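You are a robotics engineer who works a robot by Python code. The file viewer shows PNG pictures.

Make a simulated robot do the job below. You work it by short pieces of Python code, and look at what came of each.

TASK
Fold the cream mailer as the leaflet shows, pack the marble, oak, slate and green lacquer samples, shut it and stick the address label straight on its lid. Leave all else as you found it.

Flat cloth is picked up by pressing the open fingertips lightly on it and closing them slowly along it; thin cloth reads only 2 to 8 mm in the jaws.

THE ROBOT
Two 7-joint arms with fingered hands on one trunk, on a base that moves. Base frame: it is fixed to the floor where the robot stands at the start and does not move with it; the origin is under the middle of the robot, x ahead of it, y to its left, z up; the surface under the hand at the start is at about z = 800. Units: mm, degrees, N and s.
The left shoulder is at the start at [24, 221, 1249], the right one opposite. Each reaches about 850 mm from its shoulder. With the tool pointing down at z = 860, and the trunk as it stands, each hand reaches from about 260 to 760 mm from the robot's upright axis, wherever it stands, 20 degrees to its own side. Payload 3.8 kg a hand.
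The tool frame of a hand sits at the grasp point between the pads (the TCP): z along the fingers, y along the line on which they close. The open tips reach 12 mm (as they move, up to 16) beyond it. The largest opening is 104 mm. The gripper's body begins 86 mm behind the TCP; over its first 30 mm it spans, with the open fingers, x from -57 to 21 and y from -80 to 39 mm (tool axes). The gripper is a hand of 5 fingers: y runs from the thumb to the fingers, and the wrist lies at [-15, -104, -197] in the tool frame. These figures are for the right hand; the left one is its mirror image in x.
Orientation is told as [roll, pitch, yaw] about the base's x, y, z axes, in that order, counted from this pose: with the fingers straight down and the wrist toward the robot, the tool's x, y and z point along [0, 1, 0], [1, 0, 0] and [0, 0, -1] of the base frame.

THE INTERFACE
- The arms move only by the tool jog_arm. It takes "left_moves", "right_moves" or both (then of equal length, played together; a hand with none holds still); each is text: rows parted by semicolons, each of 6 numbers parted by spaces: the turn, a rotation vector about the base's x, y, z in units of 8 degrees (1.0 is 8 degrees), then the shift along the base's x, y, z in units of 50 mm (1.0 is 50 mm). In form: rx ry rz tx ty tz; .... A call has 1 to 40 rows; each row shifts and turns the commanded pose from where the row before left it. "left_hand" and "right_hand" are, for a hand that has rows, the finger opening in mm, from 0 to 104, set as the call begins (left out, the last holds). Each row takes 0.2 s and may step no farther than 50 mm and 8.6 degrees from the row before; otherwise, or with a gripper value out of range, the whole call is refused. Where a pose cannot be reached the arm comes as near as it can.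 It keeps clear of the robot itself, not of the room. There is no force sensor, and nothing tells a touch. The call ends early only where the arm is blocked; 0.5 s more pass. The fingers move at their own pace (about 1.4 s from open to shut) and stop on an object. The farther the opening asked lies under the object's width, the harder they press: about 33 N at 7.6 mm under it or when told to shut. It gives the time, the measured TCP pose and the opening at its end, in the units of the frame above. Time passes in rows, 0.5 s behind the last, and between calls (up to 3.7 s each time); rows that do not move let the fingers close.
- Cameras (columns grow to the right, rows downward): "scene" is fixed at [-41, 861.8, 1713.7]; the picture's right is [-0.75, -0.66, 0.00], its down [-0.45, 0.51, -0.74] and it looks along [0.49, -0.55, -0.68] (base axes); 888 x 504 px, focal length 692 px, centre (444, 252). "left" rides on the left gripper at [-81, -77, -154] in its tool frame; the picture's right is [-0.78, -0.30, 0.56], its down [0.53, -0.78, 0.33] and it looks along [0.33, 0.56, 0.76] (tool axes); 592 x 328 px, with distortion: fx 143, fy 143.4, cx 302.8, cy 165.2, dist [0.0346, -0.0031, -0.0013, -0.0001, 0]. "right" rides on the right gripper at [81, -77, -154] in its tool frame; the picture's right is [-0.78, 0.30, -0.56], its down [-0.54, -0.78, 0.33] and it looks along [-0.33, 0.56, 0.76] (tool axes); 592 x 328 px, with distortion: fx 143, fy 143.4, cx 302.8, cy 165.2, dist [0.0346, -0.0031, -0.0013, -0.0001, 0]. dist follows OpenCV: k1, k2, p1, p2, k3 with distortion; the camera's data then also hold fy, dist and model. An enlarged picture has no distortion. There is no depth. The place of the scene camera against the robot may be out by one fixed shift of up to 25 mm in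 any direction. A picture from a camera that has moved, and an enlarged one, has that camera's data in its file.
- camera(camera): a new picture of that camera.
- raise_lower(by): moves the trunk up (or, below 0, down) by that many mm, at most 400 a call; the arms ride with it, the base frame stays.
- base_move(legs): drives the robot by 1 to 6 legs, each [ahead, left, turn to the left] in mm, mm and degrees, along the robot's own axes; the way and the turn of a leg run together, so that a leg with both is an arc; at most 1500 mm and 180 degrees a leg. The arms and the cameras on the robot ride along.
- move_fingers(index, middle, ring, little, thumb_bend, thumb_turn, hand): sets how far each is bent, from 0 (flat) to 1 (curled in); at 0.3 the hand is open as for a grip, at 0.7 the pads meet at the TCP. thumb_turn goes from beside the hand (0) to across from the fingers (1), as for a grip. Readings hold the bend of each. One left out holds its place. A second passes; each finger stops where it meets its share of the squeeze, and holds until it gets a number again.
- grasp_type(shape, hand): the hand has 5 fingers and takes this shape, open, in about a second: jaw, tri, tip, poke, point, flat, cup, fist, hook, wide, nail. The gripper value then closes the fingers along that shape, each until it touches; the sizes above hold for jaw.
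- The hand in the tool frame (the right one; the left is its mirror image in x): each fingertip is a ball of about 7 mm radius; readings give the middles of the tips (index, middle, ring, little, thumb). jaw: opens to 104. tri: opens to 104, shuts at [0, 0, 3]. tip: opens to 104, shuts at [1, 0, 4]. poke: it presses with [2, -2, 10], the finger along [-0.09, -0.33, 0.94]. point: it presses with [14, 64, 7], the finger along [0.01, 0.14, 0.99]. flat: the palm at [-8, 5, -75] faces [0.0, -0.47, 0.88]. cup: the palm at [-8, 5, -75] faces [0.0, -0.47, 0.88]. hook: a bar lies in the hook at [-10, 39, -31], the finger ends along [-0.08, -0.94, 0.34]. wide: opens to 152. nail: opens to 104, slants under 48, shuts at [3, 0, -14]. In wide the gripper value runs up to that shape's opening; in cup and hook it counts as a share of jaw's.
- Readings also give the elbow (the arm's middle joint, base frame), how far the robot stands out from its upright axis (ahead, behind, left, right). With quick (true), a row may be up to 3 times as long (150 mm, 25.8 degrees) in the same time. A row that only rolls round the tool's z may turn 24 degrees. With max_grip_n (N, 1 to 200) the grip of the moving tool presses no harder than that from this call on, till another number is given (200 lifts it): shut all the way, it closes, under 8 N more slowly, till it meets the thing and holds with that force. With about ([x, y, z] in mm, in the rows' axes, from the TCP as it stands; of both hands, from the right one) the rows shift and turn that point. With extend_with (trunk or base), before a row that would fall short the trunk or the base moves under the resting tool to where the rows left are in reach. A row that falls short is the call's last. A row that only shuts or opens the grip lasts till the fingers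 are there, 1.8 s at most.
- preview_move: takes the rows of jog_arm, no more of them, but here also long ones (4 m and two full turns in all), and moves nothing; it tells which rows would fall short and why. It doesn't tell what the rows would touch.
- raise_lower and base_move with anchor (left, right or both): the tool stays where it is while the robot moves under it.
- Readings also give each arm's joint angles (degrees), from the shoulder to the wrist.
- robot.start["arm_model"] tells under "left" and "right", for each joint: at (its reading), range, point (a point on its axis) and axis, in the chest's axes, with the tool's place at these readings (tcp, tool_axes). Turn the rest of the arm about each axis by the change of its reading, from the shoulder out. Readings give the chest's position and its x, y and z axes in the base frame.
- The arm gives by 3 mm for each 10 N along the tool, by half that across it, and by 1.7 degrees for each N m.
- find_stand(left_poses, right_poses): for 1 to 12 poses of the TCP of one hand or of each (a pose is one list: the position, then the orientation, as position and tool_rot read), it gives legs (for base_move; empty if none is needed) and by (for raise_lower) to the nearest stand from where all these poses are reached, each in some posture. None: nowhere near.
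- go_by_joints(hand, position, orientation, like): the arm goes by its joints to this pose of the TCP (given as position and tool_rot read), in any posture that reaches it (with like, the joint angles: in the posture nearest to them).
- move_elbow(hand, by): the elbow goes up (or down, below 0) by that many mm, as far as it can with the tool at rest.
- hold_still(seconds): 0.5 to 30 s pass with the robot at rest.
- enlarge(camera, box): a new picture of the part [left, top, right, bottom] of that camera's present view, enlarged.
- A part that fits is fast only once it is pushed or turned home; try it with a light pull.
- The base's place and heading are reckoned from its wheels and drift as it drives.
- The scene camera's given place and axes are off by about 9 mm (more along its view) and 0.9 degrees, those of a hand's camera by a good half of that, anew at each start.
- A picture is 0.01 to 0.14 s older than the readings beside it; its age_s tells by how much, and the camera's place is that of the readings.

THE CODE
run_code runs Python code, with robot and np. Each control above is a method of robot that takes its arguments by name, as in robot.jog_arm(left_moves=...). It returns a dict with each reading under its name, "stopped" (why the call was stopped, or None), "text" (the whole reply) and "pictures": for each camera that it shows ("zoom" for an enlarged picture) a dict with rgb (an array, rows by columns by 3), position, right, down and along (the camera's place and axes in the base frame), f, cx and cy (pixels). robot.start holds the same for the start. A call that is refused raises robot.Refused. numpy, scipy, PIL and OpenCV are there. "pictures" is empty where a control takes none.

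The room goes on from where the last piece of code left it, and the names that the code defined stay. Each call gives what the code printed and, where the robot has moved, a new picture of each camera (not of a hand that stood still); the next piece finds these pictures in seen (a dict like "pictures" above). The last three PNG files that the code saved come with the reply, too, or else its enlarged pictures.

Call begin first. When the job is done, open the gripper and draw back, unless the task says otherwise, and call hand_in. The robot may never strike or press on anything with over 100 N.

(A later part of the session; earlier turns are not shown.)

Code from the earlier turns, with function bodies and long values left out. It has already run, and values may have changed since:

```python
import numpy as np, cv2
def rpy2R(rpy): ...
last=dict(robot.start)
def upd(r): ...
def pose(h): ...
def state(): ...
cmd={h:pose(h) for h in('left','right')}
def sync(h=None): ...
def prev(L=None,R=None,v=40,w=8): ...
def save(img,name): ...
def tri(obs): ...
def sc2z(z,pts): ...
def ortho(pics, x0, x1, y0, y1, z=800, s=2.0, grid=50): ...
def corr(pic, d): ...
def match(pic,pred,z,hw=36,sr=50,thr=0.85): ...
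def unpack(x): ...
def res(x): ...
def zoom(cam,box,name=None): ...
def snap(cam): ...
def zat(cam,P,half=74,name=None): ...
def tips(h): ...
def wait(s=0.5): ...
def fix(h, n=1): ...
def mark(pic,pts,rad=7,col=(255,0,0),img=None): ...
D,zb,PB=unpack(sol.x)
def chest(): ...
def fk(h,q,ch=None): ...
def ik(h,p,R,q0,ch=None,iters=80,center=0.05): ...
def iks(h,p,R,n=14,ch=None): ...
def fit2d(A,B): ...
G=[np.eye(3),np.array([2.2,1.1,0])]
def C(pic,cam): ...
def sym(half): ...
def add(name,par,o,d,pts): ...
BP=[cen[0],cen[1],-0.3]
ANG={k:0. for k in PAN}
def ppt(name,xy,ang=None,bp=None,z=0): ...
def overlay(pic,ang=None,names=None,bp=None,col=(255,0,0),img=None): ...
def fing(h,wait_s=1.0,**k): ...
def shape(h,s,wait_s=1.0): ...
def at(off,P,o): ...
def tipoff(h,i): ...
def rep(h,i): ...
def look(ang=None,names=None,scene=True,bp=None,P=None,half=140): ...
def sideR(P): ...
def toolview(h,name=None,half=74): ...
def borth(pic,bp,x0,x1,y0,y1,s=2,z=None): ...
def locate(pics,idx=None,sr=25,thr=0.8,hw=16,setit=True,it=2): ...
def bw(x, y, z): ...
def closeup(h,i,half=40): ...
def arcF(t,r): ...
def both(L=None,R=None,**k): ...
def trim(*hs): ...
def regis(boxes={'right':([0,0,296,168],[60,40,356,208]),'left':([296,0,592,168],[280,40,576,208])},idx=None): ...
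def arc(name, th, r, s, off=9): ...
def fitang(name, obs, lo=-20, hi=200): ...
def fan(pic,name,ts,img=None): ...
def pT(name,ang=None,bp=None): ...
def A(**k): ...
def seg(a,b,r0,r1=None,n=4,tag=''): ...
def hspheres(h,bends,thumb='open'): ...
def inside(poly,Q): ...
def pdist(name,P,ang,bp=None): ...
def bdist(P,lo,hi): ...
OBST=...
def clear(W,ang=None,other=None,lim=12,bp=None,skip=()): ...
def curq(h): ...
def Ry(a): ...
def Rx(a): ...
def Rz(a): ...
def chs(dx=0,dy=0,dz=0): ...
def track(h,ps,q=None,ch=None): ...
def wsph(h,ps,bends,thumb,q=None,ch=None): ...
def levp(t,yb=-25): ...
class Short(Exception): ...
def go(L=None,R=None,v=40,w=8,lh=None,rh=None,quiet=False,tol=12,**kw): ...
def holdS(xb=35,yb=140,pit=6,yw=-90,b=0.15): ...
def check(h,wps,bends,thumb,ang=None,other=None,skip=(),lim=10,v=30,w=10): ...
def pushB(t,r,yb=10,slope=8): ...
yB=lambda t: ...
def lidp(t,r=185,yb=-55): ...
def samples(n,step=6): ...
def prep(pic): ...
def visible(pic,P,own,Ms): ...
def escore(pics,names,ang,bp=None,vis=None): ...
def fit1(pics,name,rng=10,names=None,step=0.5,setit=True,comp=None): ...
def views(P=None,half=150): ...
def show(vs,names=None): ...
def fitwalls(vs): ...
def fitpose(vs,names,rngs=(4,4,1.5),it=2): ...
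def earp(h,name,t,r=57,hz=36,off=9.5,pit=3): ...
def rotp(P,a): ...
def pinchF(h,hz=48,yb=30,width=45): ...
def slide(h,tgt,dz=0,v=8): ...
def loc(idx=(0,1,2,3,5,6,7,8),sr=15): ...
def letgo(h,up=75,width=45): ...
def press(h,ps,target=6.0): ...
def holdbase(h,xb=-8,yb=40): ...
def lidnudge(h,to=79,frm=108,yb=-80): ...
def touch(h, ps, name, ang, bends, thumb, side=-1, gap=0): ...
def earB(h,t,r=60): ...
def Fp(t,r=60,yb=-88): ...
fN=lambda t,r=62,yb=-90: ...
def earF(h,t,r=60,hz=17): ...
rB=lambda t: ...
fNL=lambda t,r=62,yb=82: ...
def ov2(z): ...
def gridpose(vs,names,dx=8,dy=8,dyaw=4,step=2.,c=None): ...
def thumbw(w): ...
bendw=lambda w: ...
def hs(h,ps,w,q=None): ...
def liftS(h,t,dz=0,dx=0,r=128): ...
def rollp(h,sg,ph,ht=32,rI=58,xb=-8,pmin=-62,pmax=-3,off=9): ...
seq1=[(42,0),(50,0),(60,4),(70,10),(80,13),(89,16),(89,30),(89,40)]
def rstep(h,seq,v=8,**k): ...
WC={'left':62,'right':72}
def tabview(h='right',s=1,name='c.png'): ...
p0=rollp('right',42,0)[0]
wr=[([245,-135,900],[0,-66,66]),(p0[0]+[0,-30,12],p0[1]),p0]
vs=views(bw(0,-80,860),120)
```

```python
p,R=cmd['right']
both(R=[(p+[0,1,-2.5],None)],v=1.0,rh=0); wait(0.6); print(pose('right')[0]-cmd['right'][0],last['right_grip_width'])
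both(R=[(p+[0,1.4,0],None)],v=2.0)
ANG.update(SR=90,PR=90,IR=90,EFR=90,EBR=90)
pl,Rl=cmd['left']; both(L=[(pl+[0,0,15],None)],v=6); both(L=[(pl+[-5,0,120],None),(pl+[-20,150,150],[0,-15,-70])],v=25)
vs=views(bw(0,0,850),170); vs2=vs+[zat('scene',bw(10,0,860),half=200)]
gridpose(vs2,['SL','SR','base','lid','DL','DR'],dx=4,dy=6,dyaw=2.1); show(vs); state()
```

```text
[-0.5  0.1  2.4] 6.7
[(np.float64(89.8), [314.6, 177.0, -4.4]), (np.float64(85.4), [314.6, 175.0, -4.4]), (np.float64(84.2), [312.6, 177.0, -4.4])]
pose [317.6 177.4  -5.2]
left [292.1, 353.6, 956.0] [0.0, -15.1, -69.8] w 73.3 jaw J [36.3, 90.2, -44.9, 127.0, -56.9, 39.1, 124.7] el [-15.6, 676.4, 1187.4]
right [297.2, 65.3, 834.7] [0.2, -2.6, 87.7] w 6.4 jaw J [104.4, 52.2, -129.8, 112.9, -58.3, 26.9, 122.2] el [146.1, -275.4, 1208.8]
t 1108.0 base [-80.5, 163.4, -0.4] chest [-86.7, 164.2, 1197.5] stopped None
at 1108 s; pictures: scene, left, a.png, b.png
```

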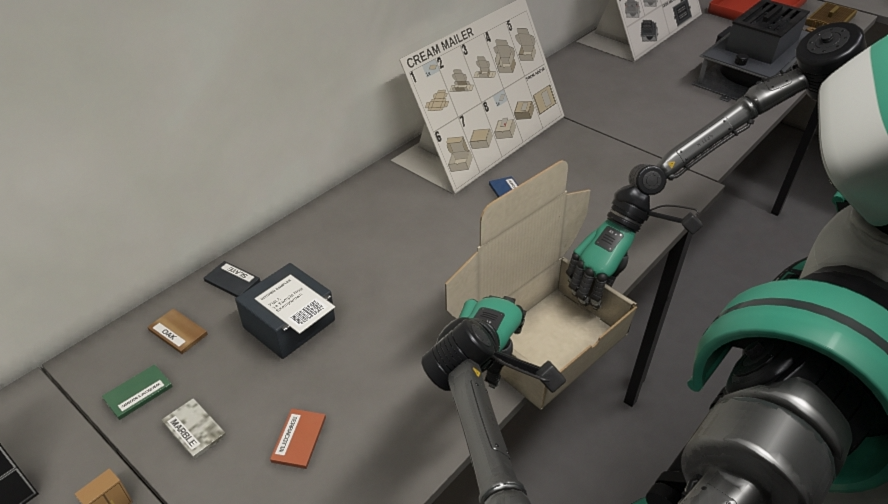

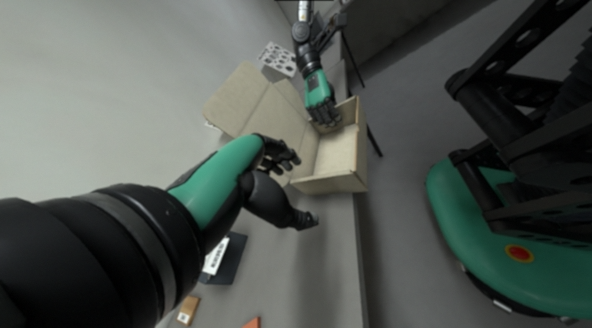

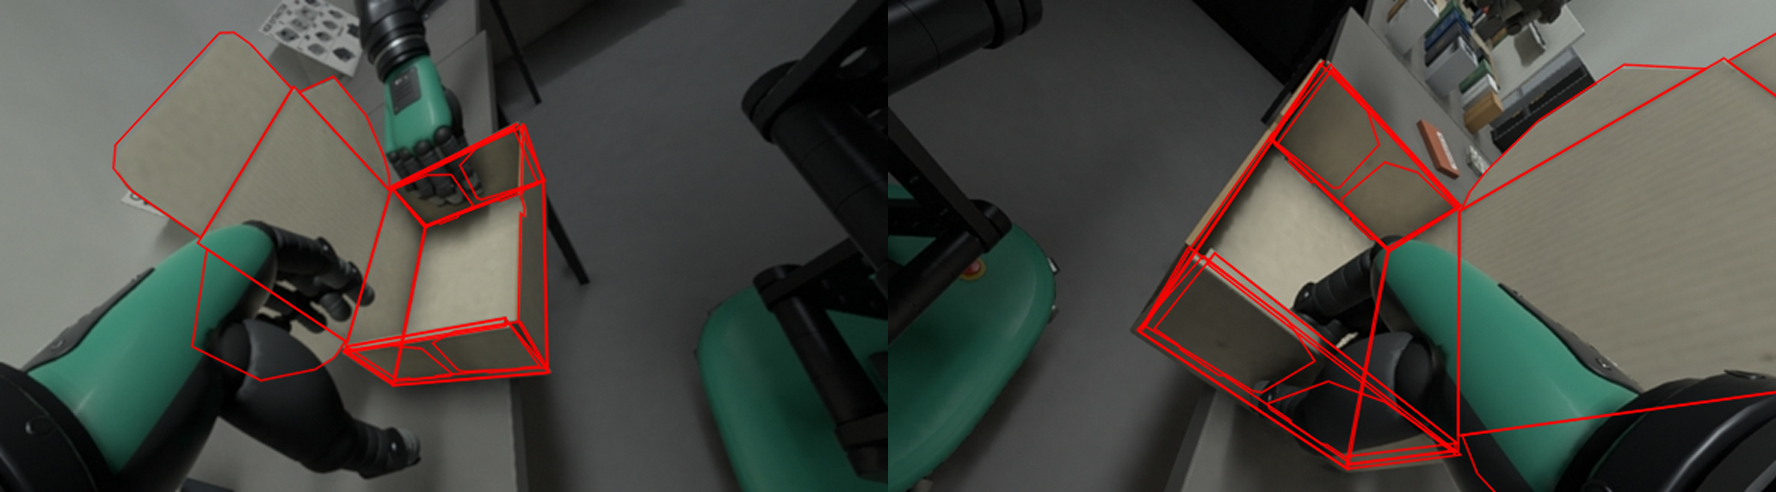

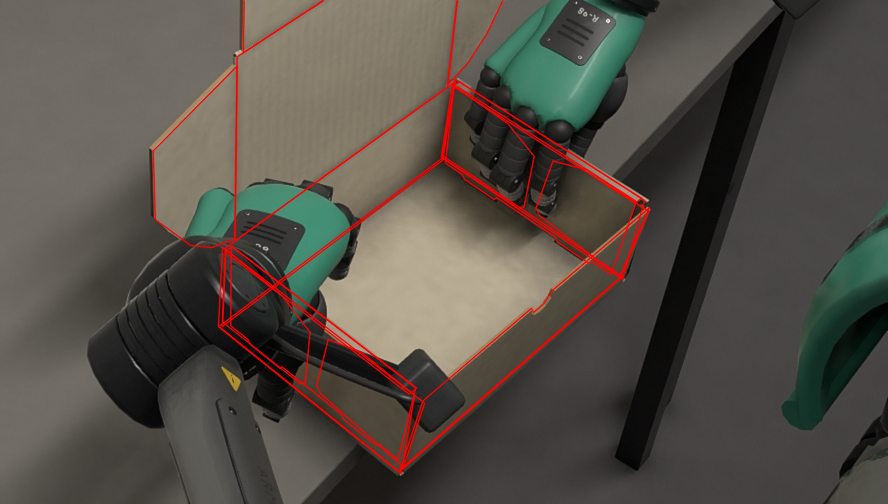

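```python
def carry(h,tgt,dz=0):
    p,R=cmd[h]; Q=Rz(tgt[2]-BP[2]); c=np.array([BP[0],BP[1],0]); t=np.array([tgt[0],tgt[1],0])
    return (t+Q@(p-c)+[0,0,dz],Q@R)
tg=[455,150,0]
ps=carry('right',tg,0.5); prev(R=[ps])
both(R=[ps],v=8,w=2); BP[:]=tg; wait(0.5)
for w_ in (12,22,36):
    both(R=[(None,None)],rh=w_); wait(0.4)
p,R=cmd['right']; both(R=[(p+[0,0,75],None),(p+[-70,-70,130],[0,-15,60])],v=20)
vs=views(bw(0,0,850),170); vs2=vs+[zat('scene',bw(10,0,860),half=200)]
gridpose(vs2,['SL','SR','base','lid','DL','DR'],dx=6,dy=6,dyaw=2.8); print(fit1(vs2,'F',6,['F']),fit1(vs2,'B',6,['DL','DR','T','lid'])); show(vs); state()
```

```text
every row is in reach
right fingertips at the last pose, as now bent (base frame): [[439.0, 46.0, 834.0], [456.0, 46.0, 834.0], [472.0, 47.0, 838.0], [487.0, 47.0, 849.0], [446.0, 29.0, 834.0]]
Traceback (most recent call last):
  File "code146", line 8, in <module>
    both(R=[(None,None)],rh=w_); wait(0.4)
                                 ~~~~^^^^^
  File "code13", line 4, in wait
    def wait(s=0.5): return upd(robot.hold_still(seconds=s))
                                ~~~~~~~~~~~~~~~~^^^^^^^^^^^
Refused: 0.4 is not a number from 0.5 to 30
at 1115 s; pictures: scene, right
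```

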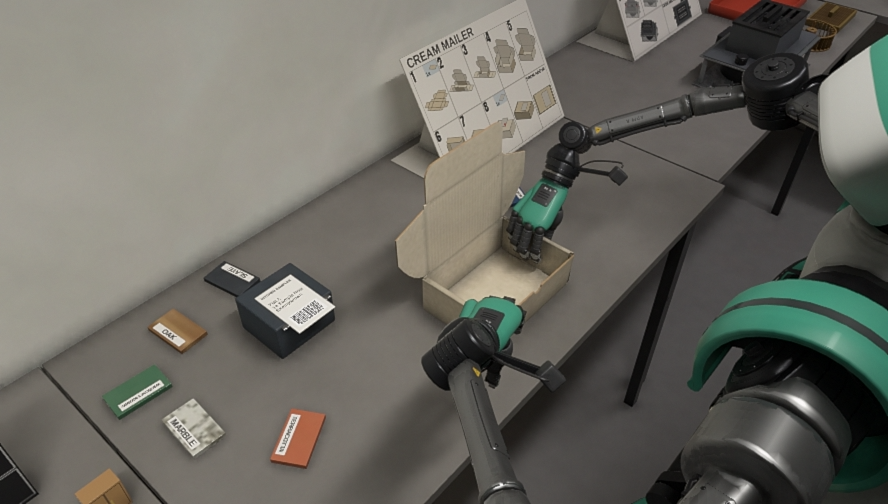

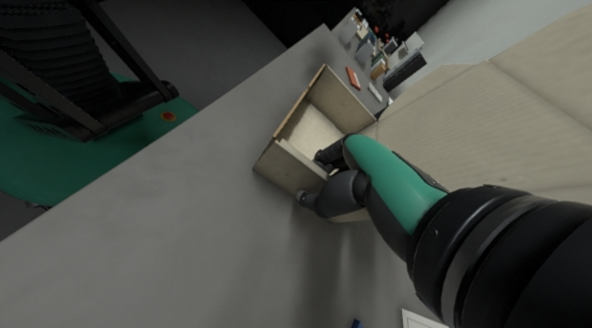

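```python
for w_ in (22,36):
    both(R=[(None,None)],rh=w_); wait(0.5)
p,R=cmd['right']; both(R=[(p+[0,0,75],None),(p+[-70,-70,130],[0,-15,60])],v=20)
vs=views(bw(0,0,850),170); vs2=vs+[zat('scene',bw(10,0,860),half=200)]
gridpose(vs2,['SL','SR','base','lid','DL','DR'],dx=6,dy=6,dyaw=2.8); print(fit1(vs2,'F',6,['F']),fit1(vs2,'B',6,['DL','DR','T','lid'])); show(vs); state()
print(last['stands out'],last['trunk travel left (down, up)'])
print(D,G)
```

```text
[(np.float64(125.5), [455.0, 150.0, 0.0]), (np.float64(124.2), [453.0, 152.0, 0.0]), (np.float64(123.3), [453.0, 150.0, 0.0])]
pose [454.  150.5  -0.2]
(86.0, 1.6) (89.5, 2.5)
left [293.8, 353.2, 956.1] [-0.1, -15.0, -69.8] w 73.3 jaw J [36.4, 90.0, -44.9, 127.0, -57.2, 39.2, 124.8] el [-14.6, 675.0, 1188.0]
right [375.7, -35.5, 964.2] [0.2, -14.4, 59.7] w 32.8 jaw J [112.4, 78.0, -119.5, 115.1, -57.3, 32.9, 134.5] el [37.3, -340.2, 1205.9]
t 1119.8 base [-80.5, 163.4, -0.4] chest [-86.4, 164.3, 1197.5] stopped None
[524.0, 361.0, 580.0, 571.0] [-268.0, 189.0]
{'left': array([-0.3, -0.1, -0.3,  4.6,  4.8, -4.4]), 'right': array([ 0.4, -0.4, -0.2, -3.2,  4.6, -0.5]), 'scene': array([ 0.2,  0.5, -0.1, -1.9, 13. , -5.2])} [array([[ 1., -0.,  0.],
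       [ 0.,  1.,  0.],
       [ 0.,  0.,  1.]]), array([0.2, 2.2, 0. ])]
at 1120 s; pictures: scene, right, a.png, b.png
```

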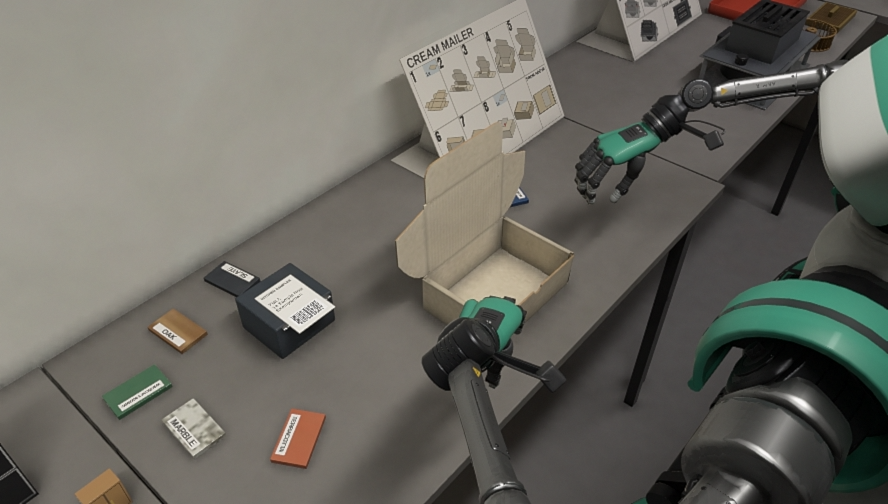

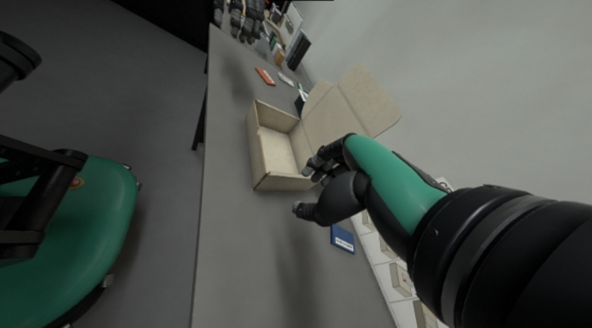

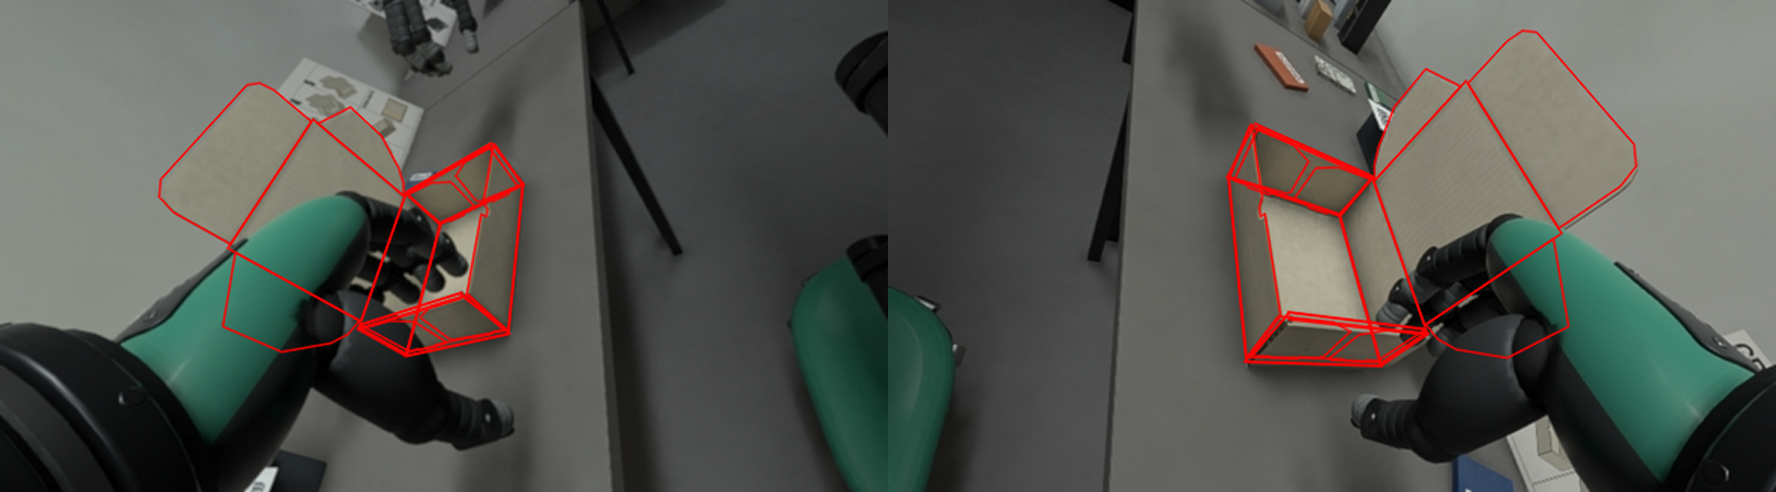

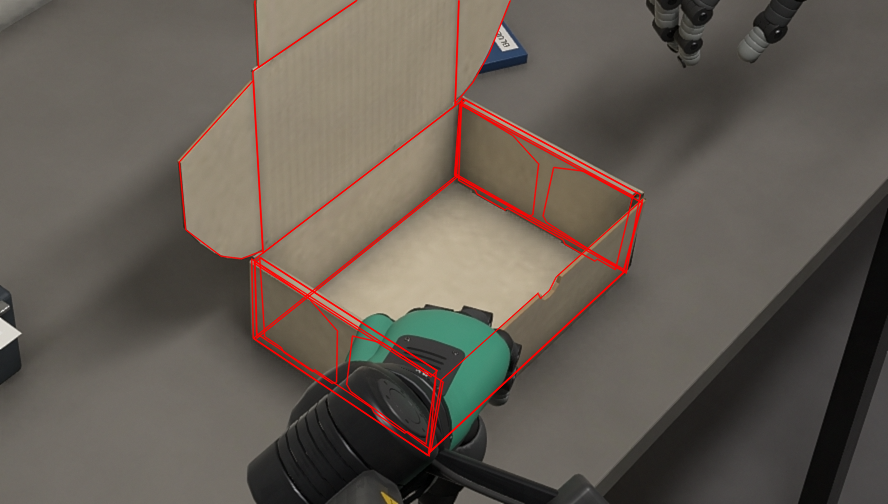

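```python
zs=[zat('scene',np.array([720,600,810.]),half=130),zat('scene',np.array([830,470,810.]),half=80)]
save(ortho(zs,430,930,360,780,z=810.5,s=2.2),'a.png'); save(zs[0]['rgb'],'b.png'); save(zs[1]['rgb'],'c.png')
def fs(L=None,R=None):
    k={}
    if L: k['left_poses']=[list(map(float,p))+list(map(float,o)) for p,o in L]
    if R: k['right_poses']=[list(map(float,p))+list(map(float,o)) for p,o in R]
    print(robot.find_stand(**k)['text'][:300])
fs(R=[([835,440,812],[0,0,100])])
fs(L=[([835,440,812],[0,0,-80])])
fs(R=[([800,578,812],[0,0,94])])
fs(R=[([750,692,812],[0,0,0])])
fs(R=[([625,671,812],[0,0,88])])
```

```text
legs: [[225.0, 150.0, 0.0], [0.0, 0.0, 60.0]]
by: -100.0
legs: [[225.0, 225.0, 0.0], [0.0, 0.0, -60.0]]
by: -100.0
legs: [[225.0, 150.0, 0.0], [0.0, 0.0, 60.0]]
by: -100.0
legs: [[150.0, 300.0, 0.0], [0.0, 0.0, 30.0]]
by: -200.0
legs: [[150.0, 300.0, 0.0], [0.0, 0.0, 15.0]]
by: -200.0
at 1120 s; pictures: scene, a.png, b.png, c.png
```

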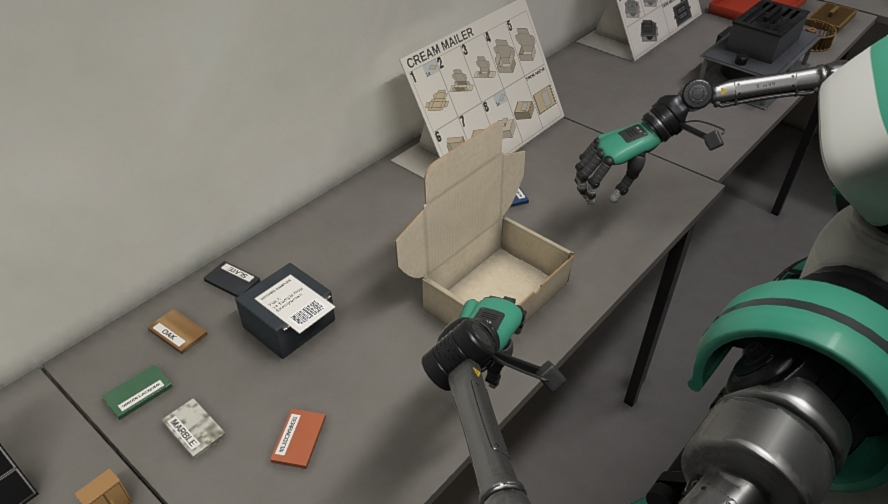

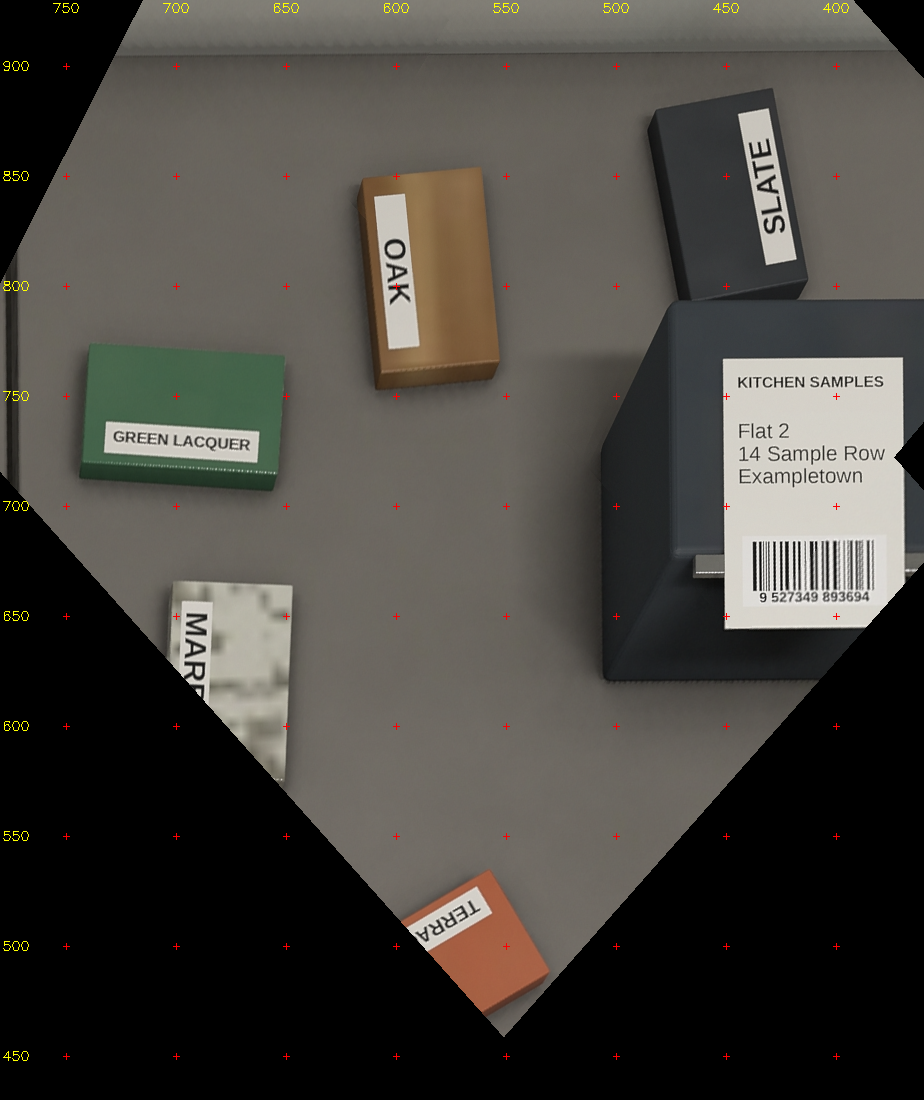

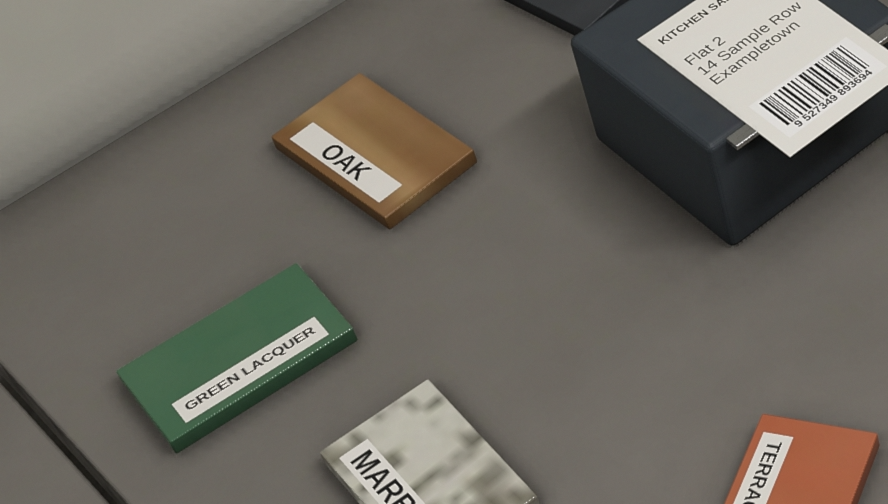

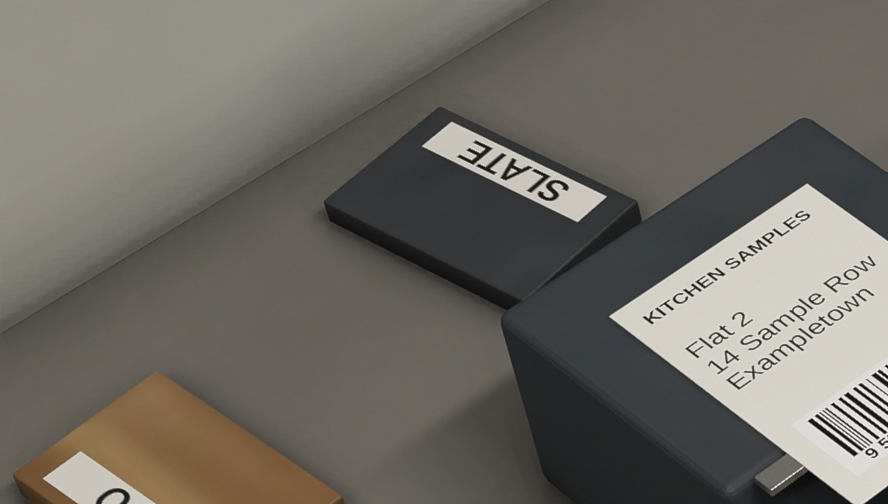

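```python
SAM={'marble':(620.9,676,-2.4),'oak':(807.5,584.4,5.2),'slate':(841.6,447.4,10.5),'green':(744.2,696.5,86.9)}
print(last['chest axes'])
both(L=[([200,520,1000],[0,20,-100])],v=30)
a=snap('left'); b=snap('right')
save(np.vstack([cv2.resize(a['rgb'],None,fx=2,fy=2,interpolation=cv2.INTER_CUBIC),cv2.resize(b['rgb'],None,fx=2,fy=2,interpolation=cv2.INTER_CUBIC)]),'a.png')
save(ortho([a],-700,600,-300,1200,z=0,s=0.6,grid=100),'b.png')
```

```text
[[0.9956, -0.0041, -0.094], [0.0041, 1.0, -0.0001], [0.094, -0.0003, 0.9956]]
at 1122 s; pictures: scene, left, a.png, b.png
```

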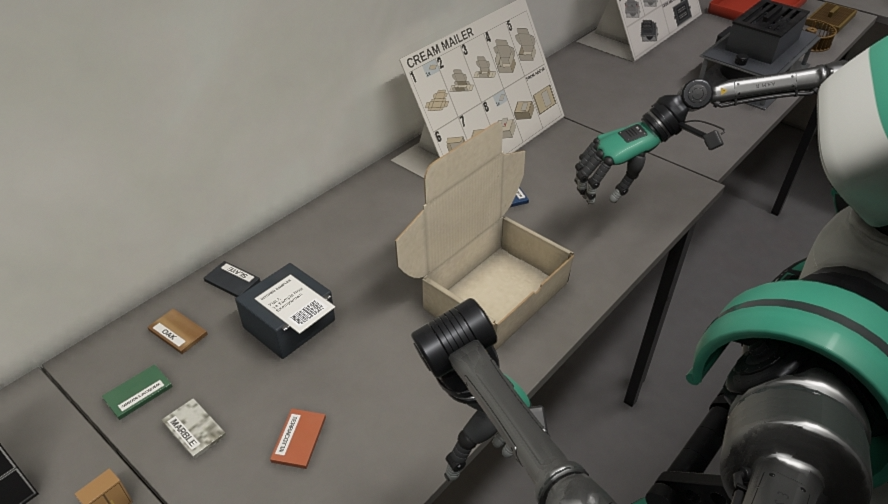

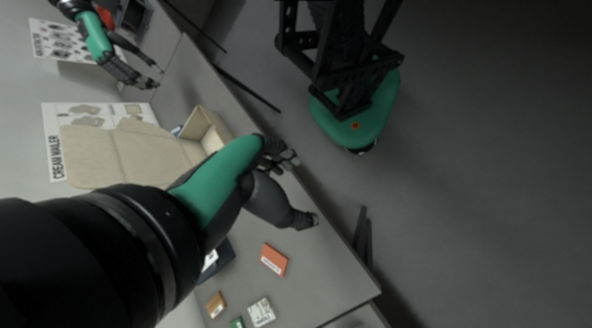

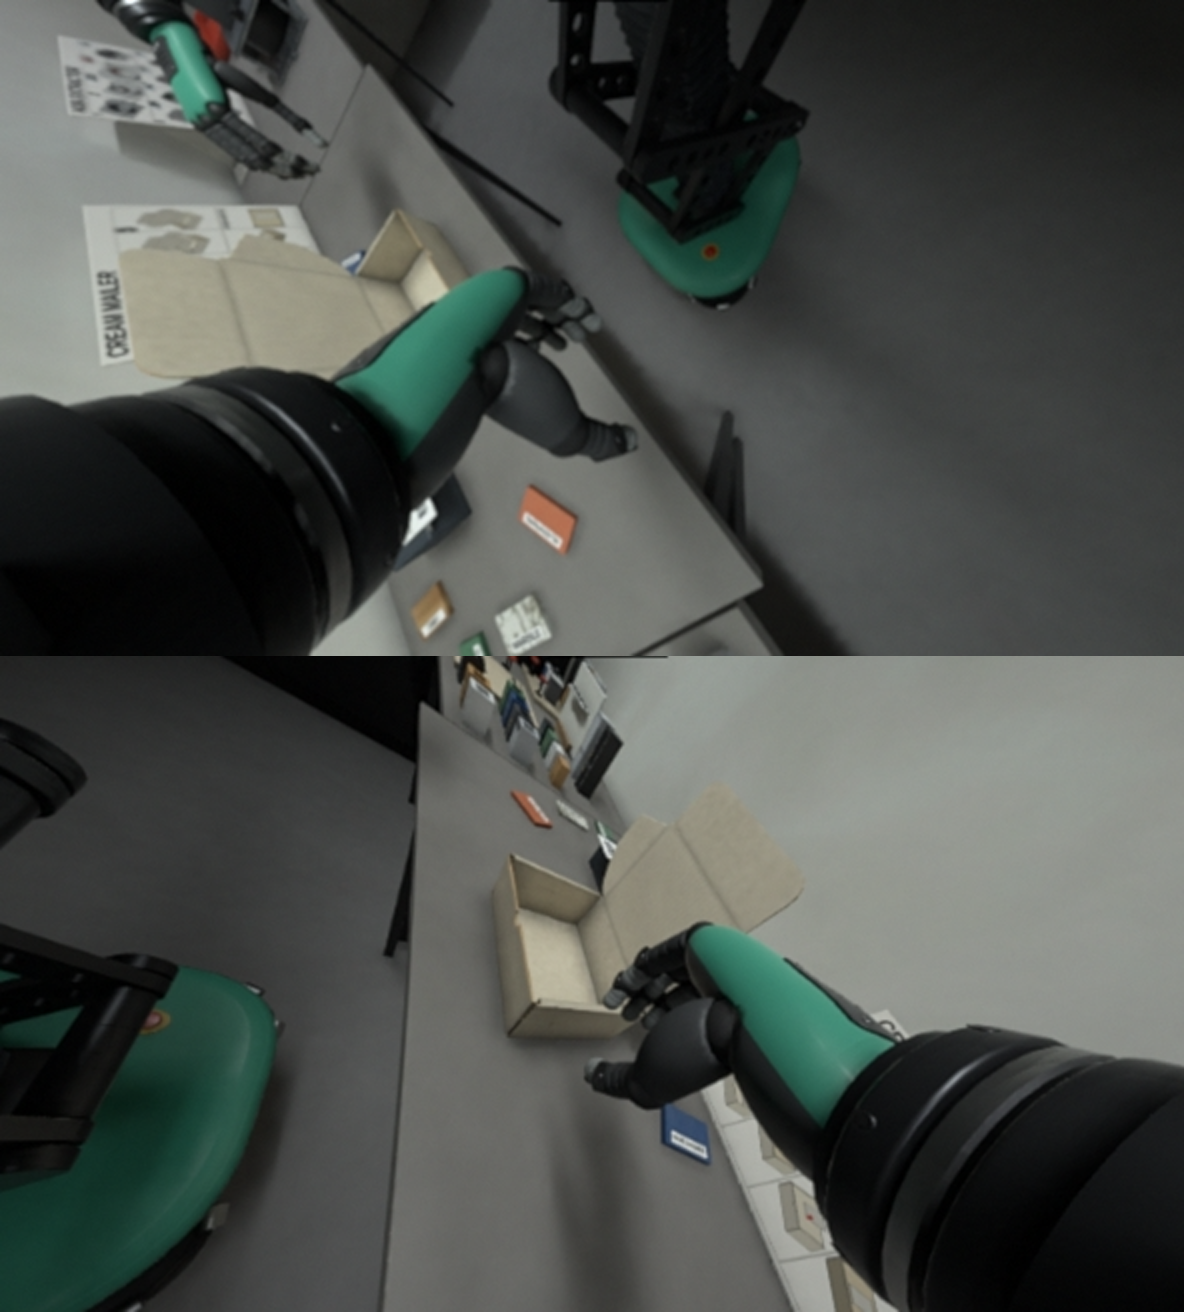

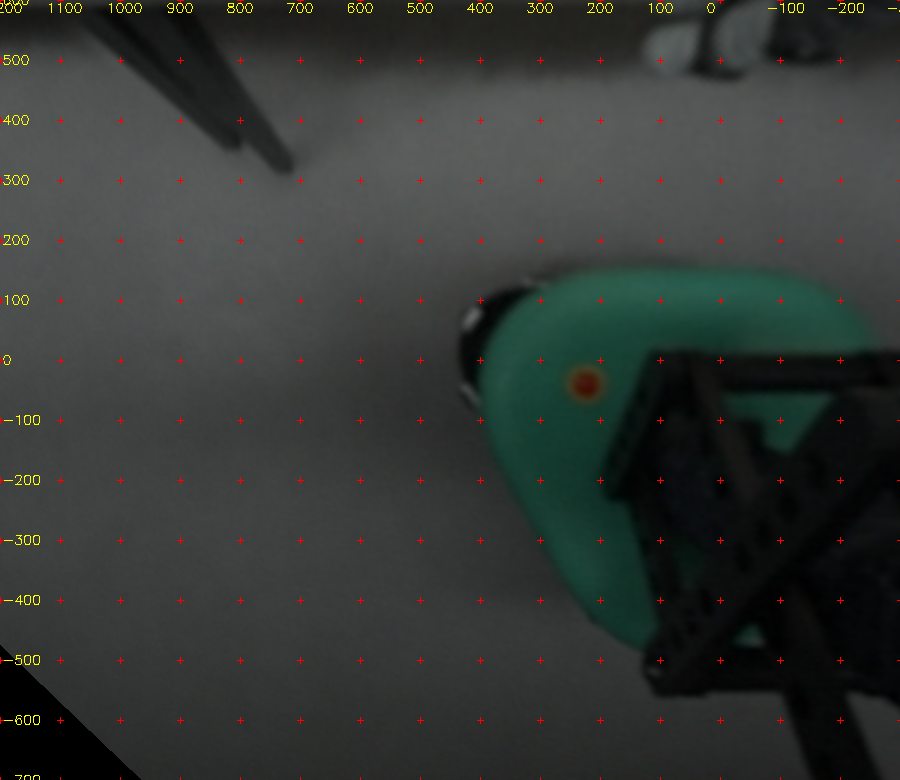

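```python
c0,A0=chest(); b0=np.array(last['robot x, y, heading'],float)
def chat(bx,by,hd,dz=0):
    Q=Rz(hd-b0[2]); return (np.array([bx,by,dz])+Q@(c0-[b0[0],b0[1],0]),Q@A0)
def gpose(nm,z=812.5):
    x,y,a=SAM[nm]; R=rpy2R([0,0,a-90]); return (np.array([x,y,z])-3*R[:,0]*np.sign(1),R)
def ppose(yb,z): return (bw(-5,yb,z),rpy2R([0,0,-90+BP[2]]))
print(gpose('marble'),gpose('green')[0])
tests={k:gpose(k) for k in SAM}; tests['slateUp']=(tests['slate'][0]+[0,0,110],tests['slate'][1])
tests['pL']=ppose(42,815);tests['pR']=ppose(-44,815);tests['pUp']=ppose(42,930)
q0s=[[40,40,-60,80,-40,45,90],[20,35,-40,80,80,-65,-65]]
for hd,bx,by in [(-50,90,450),(-60,90,450),(-60,90,500),(-70,100,480),(-80,110,480),(-70,70,450),(-80,70,450)]:
    ch=chat(bx,by,hd); s=''
    for k,(p,R) in tests.items():
        res=[ik('left',p,R,q,ch) for q in q0s]; res=[(m if e<2 else -e,q[3]) for q,e,m,_ in res]
        b=max(res); s+=' %s %.0f(%.0f)'%(k,b[0],b[1])
    print(hd,bx,by,s)
for yb in (42,-44): print(yb,clear(hs('left',ppose(yb,815),62),lim=14))
```

```text
(array([617.9, 676.1, 812.5]), array([[ 1., -0.,  0.],
       [-0., -1.,  0.],
       [ 0.,  0., -1.]])) [744.  693.5 812.5]
-50 90 450  marble 30(98) oak 55(57) slate 50(52) green 40(104) slateUp 50(64) pL 26(118) pR 43(101) pUp 17(127)
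-60 90 450  marble 29(97) oak 47(61) slate 58(60) green 25(104) slateUp 40(71) pL 19(125) pR 34(110) pUp 9(135)
-60 90 500  marble 27(103) oak 47(66) slate 58(60) green 35(109) slateUp 49(70) pL 27(117) pR 44(100) pUp 18(126)
-70 100 480  marble 33(100) oak 41(68) slate 45(68) green 27(108) slateUp 32(78) pL 16(128) pR 30(114) pUp 6(138)
-80 110 480  marble 30(96) oak 43(68) slate 39(72) green 36(105) slateUp 22(81) pL 9(135) pR 22(122) pUp -23(144)
-70 70 450  marble 38(89) oak 48(51) slate 50(55) green 31(98) slateUp 34(66) pL 14(130) pR 28(116) pUp 4(140)
-80 70 450  marble 24(82) oak 34(45) slate 46(55) green 41(93) slateUp 30(66) pL 9(135) pR 21(123) pUp -16(144)
42 base:thbT -1, table:thbT 1
-44 base:thbT -1, IR:mid 11, table:thbT 1
at 1122 s; pictures: none, as the robot has not moved
```

```python
both(L=[([190,520,1010],[0,0,-50])],R=[([300,-110,1000],[0,-5,50]),([210,-160,1000],[0,10,70])],v=35)
def drive(x,y,hd):
    bx,by,h0=last['robot x, y, heading']; d=Rz(-h0)@np.array([x-bx,y-by,0]); legs=[]
    if np.hypot(d[0],d[1])>1: legs.append([float(d[0]),float(d[1]),0.])
    if abs(hd-h0)>0.3: legs.append([0.,0.,float(hd-h0)])
    r=upd(robot.base_move(legs=legs)); sync('left'); sync('right'); print('stopped',r['stopped'],last['robot x, y, heading'],last['stands out'])
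drive(-80,490,-60)
drive(10,490,-60); state()
b=snap('right'); save(cv2.resize(b['rgb'],None,fx=2,fy=2,interpolation=cv2.INTER_CUBIC),'a.png')
```

```text
stopped None [-85.4, 503.2, -60.8] [366.0, 342.0, 516.0, 574.0]
stopped None [9.0, 488.6, -59.8] [366.0, 386.0, 514.0, 576.0]
left [455.8, 431.4, 1006.7] [0.0, 0.3, -109.4] w 73.3 jaw J [55.1, 133.0, -62.9, 135.8, -38.8, 45.7, 116.5] el [353.5, 794.8, 1318.5]
right [-122.5, 68.2, 999.7] [-0.2, 10.1, 10.4] w 33.0 jaw J [122.5, 108.5, -108.8, 133.4, -73.0, 81.2, 136.3] el [-438.0, 244.7, 1151.1]
t 1131.4 base [9.0, 488.6, -59.8] chest [5.4, 489.7, 1194.1] stopped None
at 1131 s; pictures: scene, right, left, a.png
```

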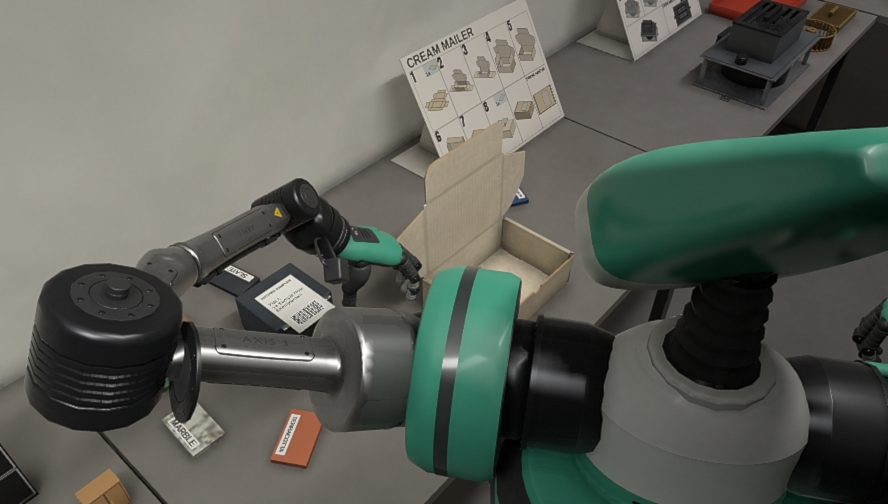

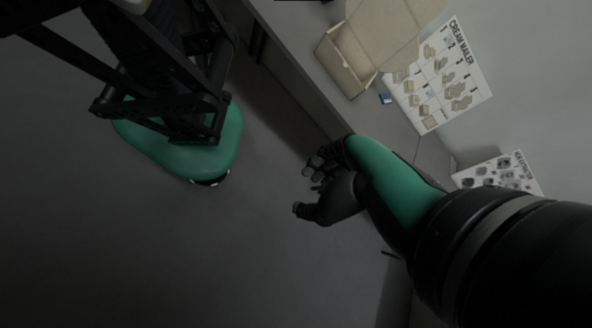

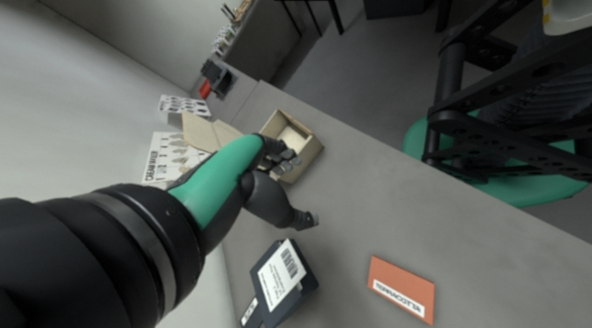

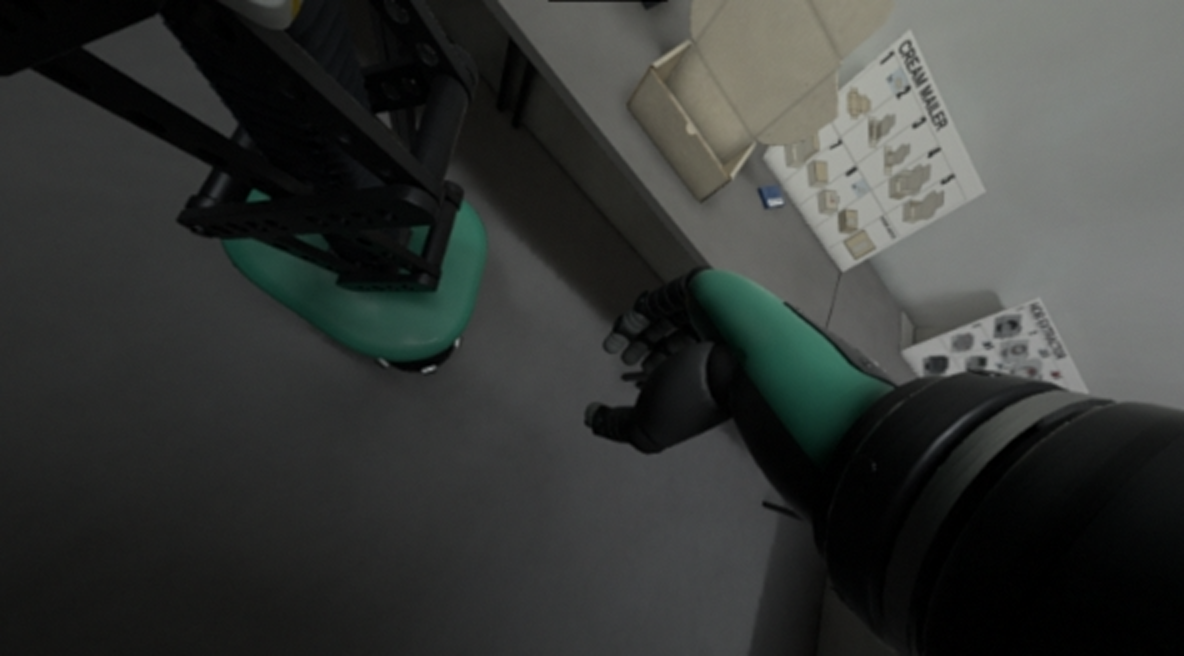

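```python
a=snap('left'); b=snap('right')
za=zoom('left',[400,20,592,180]); zb=zoom('right',[140,0,300,130])
save(np.vstack([cv2.resize(np.clip(x['rgb']*2.2,0,255).astype('uint8'),(900,int(900*x['rgb'].shape[0]/x['rgb'].shape[1]))) for x in (za,zb)]),'a.png'); print(za['rgb'].shape,zb['rgb'].shape)
```

```text
(328, 592, 3) (328, 592, 3)
at 1131 s; pictures: a.png
```

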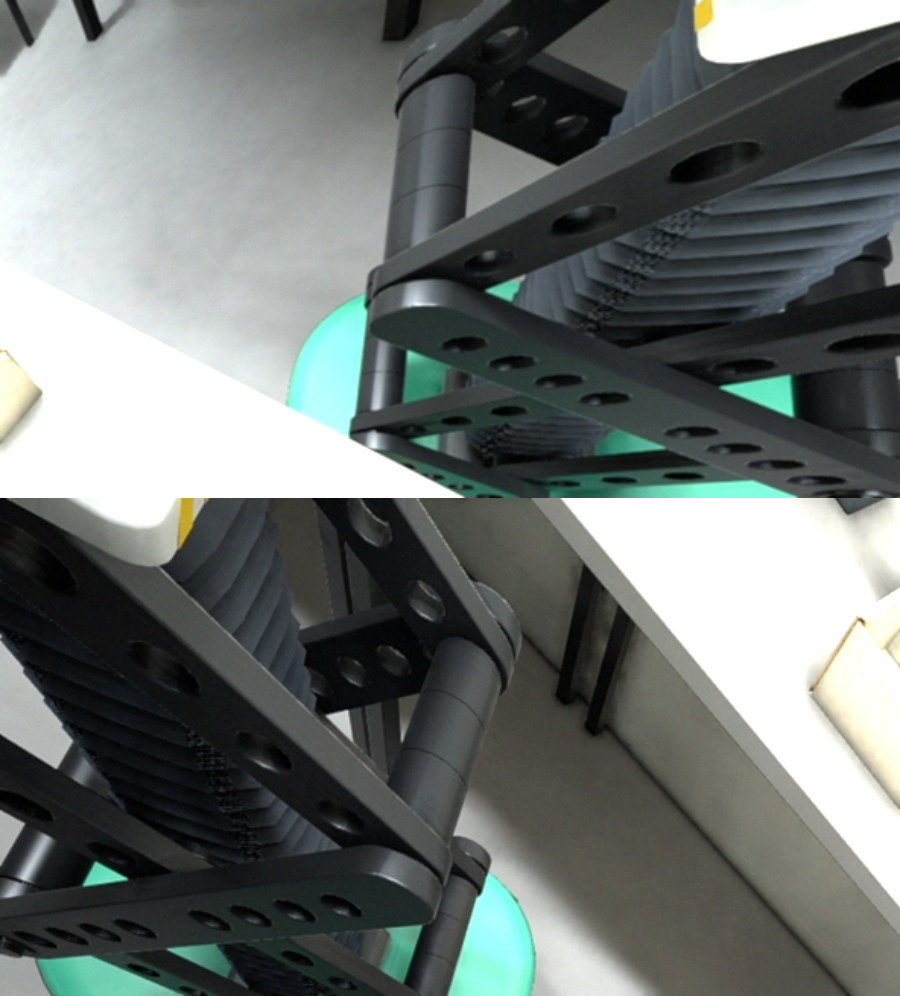

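```python
s=592/900
print('left end',tri([(za,405*s,312*s),(zb,490*s,(622-498)*s)]))
print('right end',tri([(za,435*s,55*s),(zb,405*s,(888-498)*s)]))
```

```text
left end (array([175.6, 441.1, 763.5]), [1.8, 1.8])
right end (array([-31. , 319.5, 762.7]), [0.7, 0.7])
at 1131 s; pictures: none, as the robot has not moved
```

```python
drive(65,490,-60)
OBST['wall']=([915,-2000,700],[1000,2000,2000])
g=gpose('marble')
wl=[([560,560,980],[0,0,-100]),(g[0]+[0,0,90],g[1])]
check('left',wl,bendw(80),thumbw(80))
both(L=wl,v=30,lh=80,max_grip_n=22); trim('left'); state()
def samview(nm,h='left',half=70):
    x,y,a=SAM[nm]; z=zat(h,np.array([x,y,810.]),half=half)
    im=ortho([z],x-80,x+80,y-80,y+80,z=810.3,s=5,grid=0)
    c=(Rz(a)[:2,:2]@np.array([[44,27],[44,-27],[-44,-27],[-44,27.]]).T).T
    cv2.polylines(im,[np.int32(np.c_[(80-c[:,1])*5,(80-c[:,0])*5])],True,(255,0,0),1)
    return im,z
im,z=samview('marble'); save(im,'a.png')
```

```text
stopped None [62.9, 488.9, -59.7] [366.0, 384.0, 515.0, 575.0]
   4 / 11 [560. 560. 980.]  IK e=0 m=2 [ 67.4 144.9 -85.3 126.5 -37.8  54.2  99.3]
   5 / 11 [569.7 579.4 967.1]  IK e=0 m=2 [ 65.3 144.7 -88.2 123.5 -35.1  53.2  94. ]
   6 / 11 [579.3 598.7 954.2]  IK e=0 m=3 [ 62.1 144.1 -90.7 120.1 -30.8  51.9  87.9]
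left [616.4, 675.8, 903.0] [-0.1, 0.1, -92.1] w 81.9 jaw J [72.3, 139.9, -103.6, 104.1, -33.7, 56.2, 81.4] el [358.8, 840.2, 1264.6]
right [-65.3, 70.8, 999.6] [-0.1, 10.2, 10.5] w 33.0 jaw J [122.4, 108.5, -109.0, 133.3, -73.1, 81.0, 136.2] el [-381.2, 244.9, 1155.8]
t 1136.8 base [62.6, 488.9, -59.7] chest [62.8, 491.3, 1195.2] stopped None
at 1137 s; pictures: scene, right, left, a.png
```

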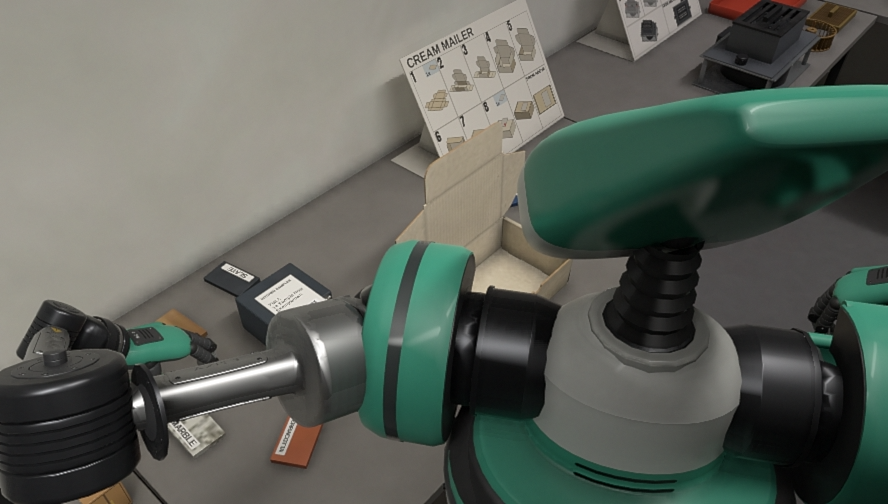

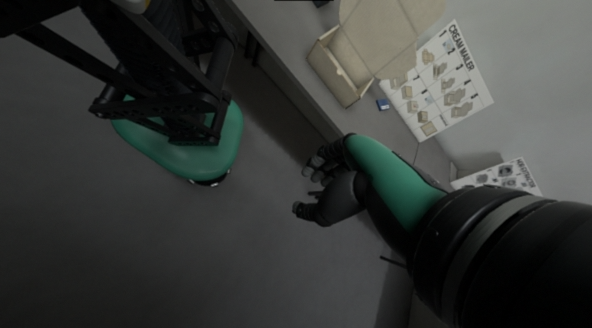

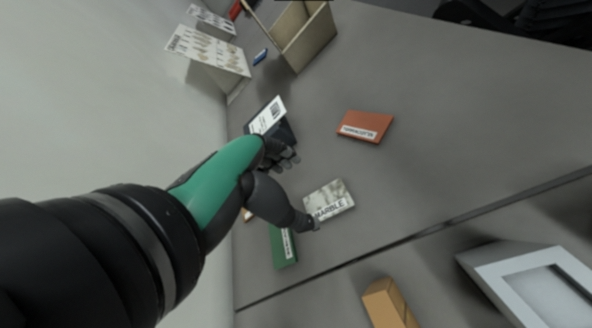

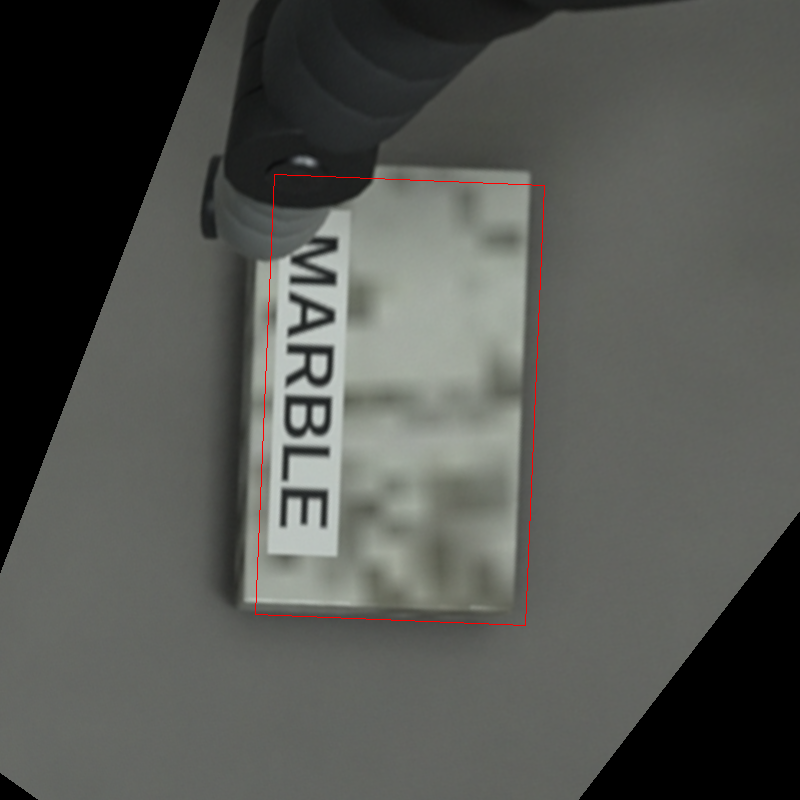

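```python
for k in SAM: SAM[k]=(SAM[k][0]+2.7,SAM[k][1]+2.7,SAM[k][2])
BP[0]+=2.7;BP[1]+=2.7
shape('left','tri',0.5)
def gpose(nm,z=812.3):
    x,y,a=SAM[nm]; R=rpy2R([0,-0.6,a-90]); return (np.array([x,y,z])-1.5*R[:,0],R)
def pick(nm):
    g=gpose(nm)
    both(L=[(g[0]+[0,0,22],g[1])],v=20,lh=72); wait(0.5); trim('left')
    both(L=[(g[0]+[0,0,4],g[1])],v=6); trim('left'); print('pre',pose('left')[0]-g[0],tips('left')[:,2])
    both(L=[(g[0]+[0,0,-1.0],g[1])],v=2.5); print('down',pose('left')[0]-cmd['left'][0],tips('left')[:,2])
    both(L=[(None,None)],lh=42,max_grip_n=22); wait(0.8); print('shut',last['left_grip_width'],pose('left')[0]-cmd['left'][0],tips('left')[:,2])
    both(L=[(g[0]+[0,0,8],g[1])],v=3); both(L=[(g[0]+[0,0,25],g[1])],v=6); print('up',last['left_grip_width'],last['left_fingertips'])
pick('marble')
z=zat('left',pose('left')[0],half=60); save(cv2.resize(z['rgb'],None,fx=2,fy=2,interpolation=cv2.INTER_CUBIC),'a.png')
```

```text
pre [-0.7 -0.4  4.3] [812.5 812.8 872.3 879.1 813. ]
down [2.6 1.3 2.9] [810.1 810.4 869.9 876.6 810.6]
shut 46.6 [2.4 1.4 2.9] [810.4 810.7 879.9 884.8 810.2]
up 46.0 [[-9.1, 30.3, 3.7], [9.1, 31.1, 3.9], [24.6, -5.1, -65.5], [36.7, -4.6, -69.8], [1.3, -34.0, 2.5]]
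at 1148 s; pictures: scene, left, a.png
```

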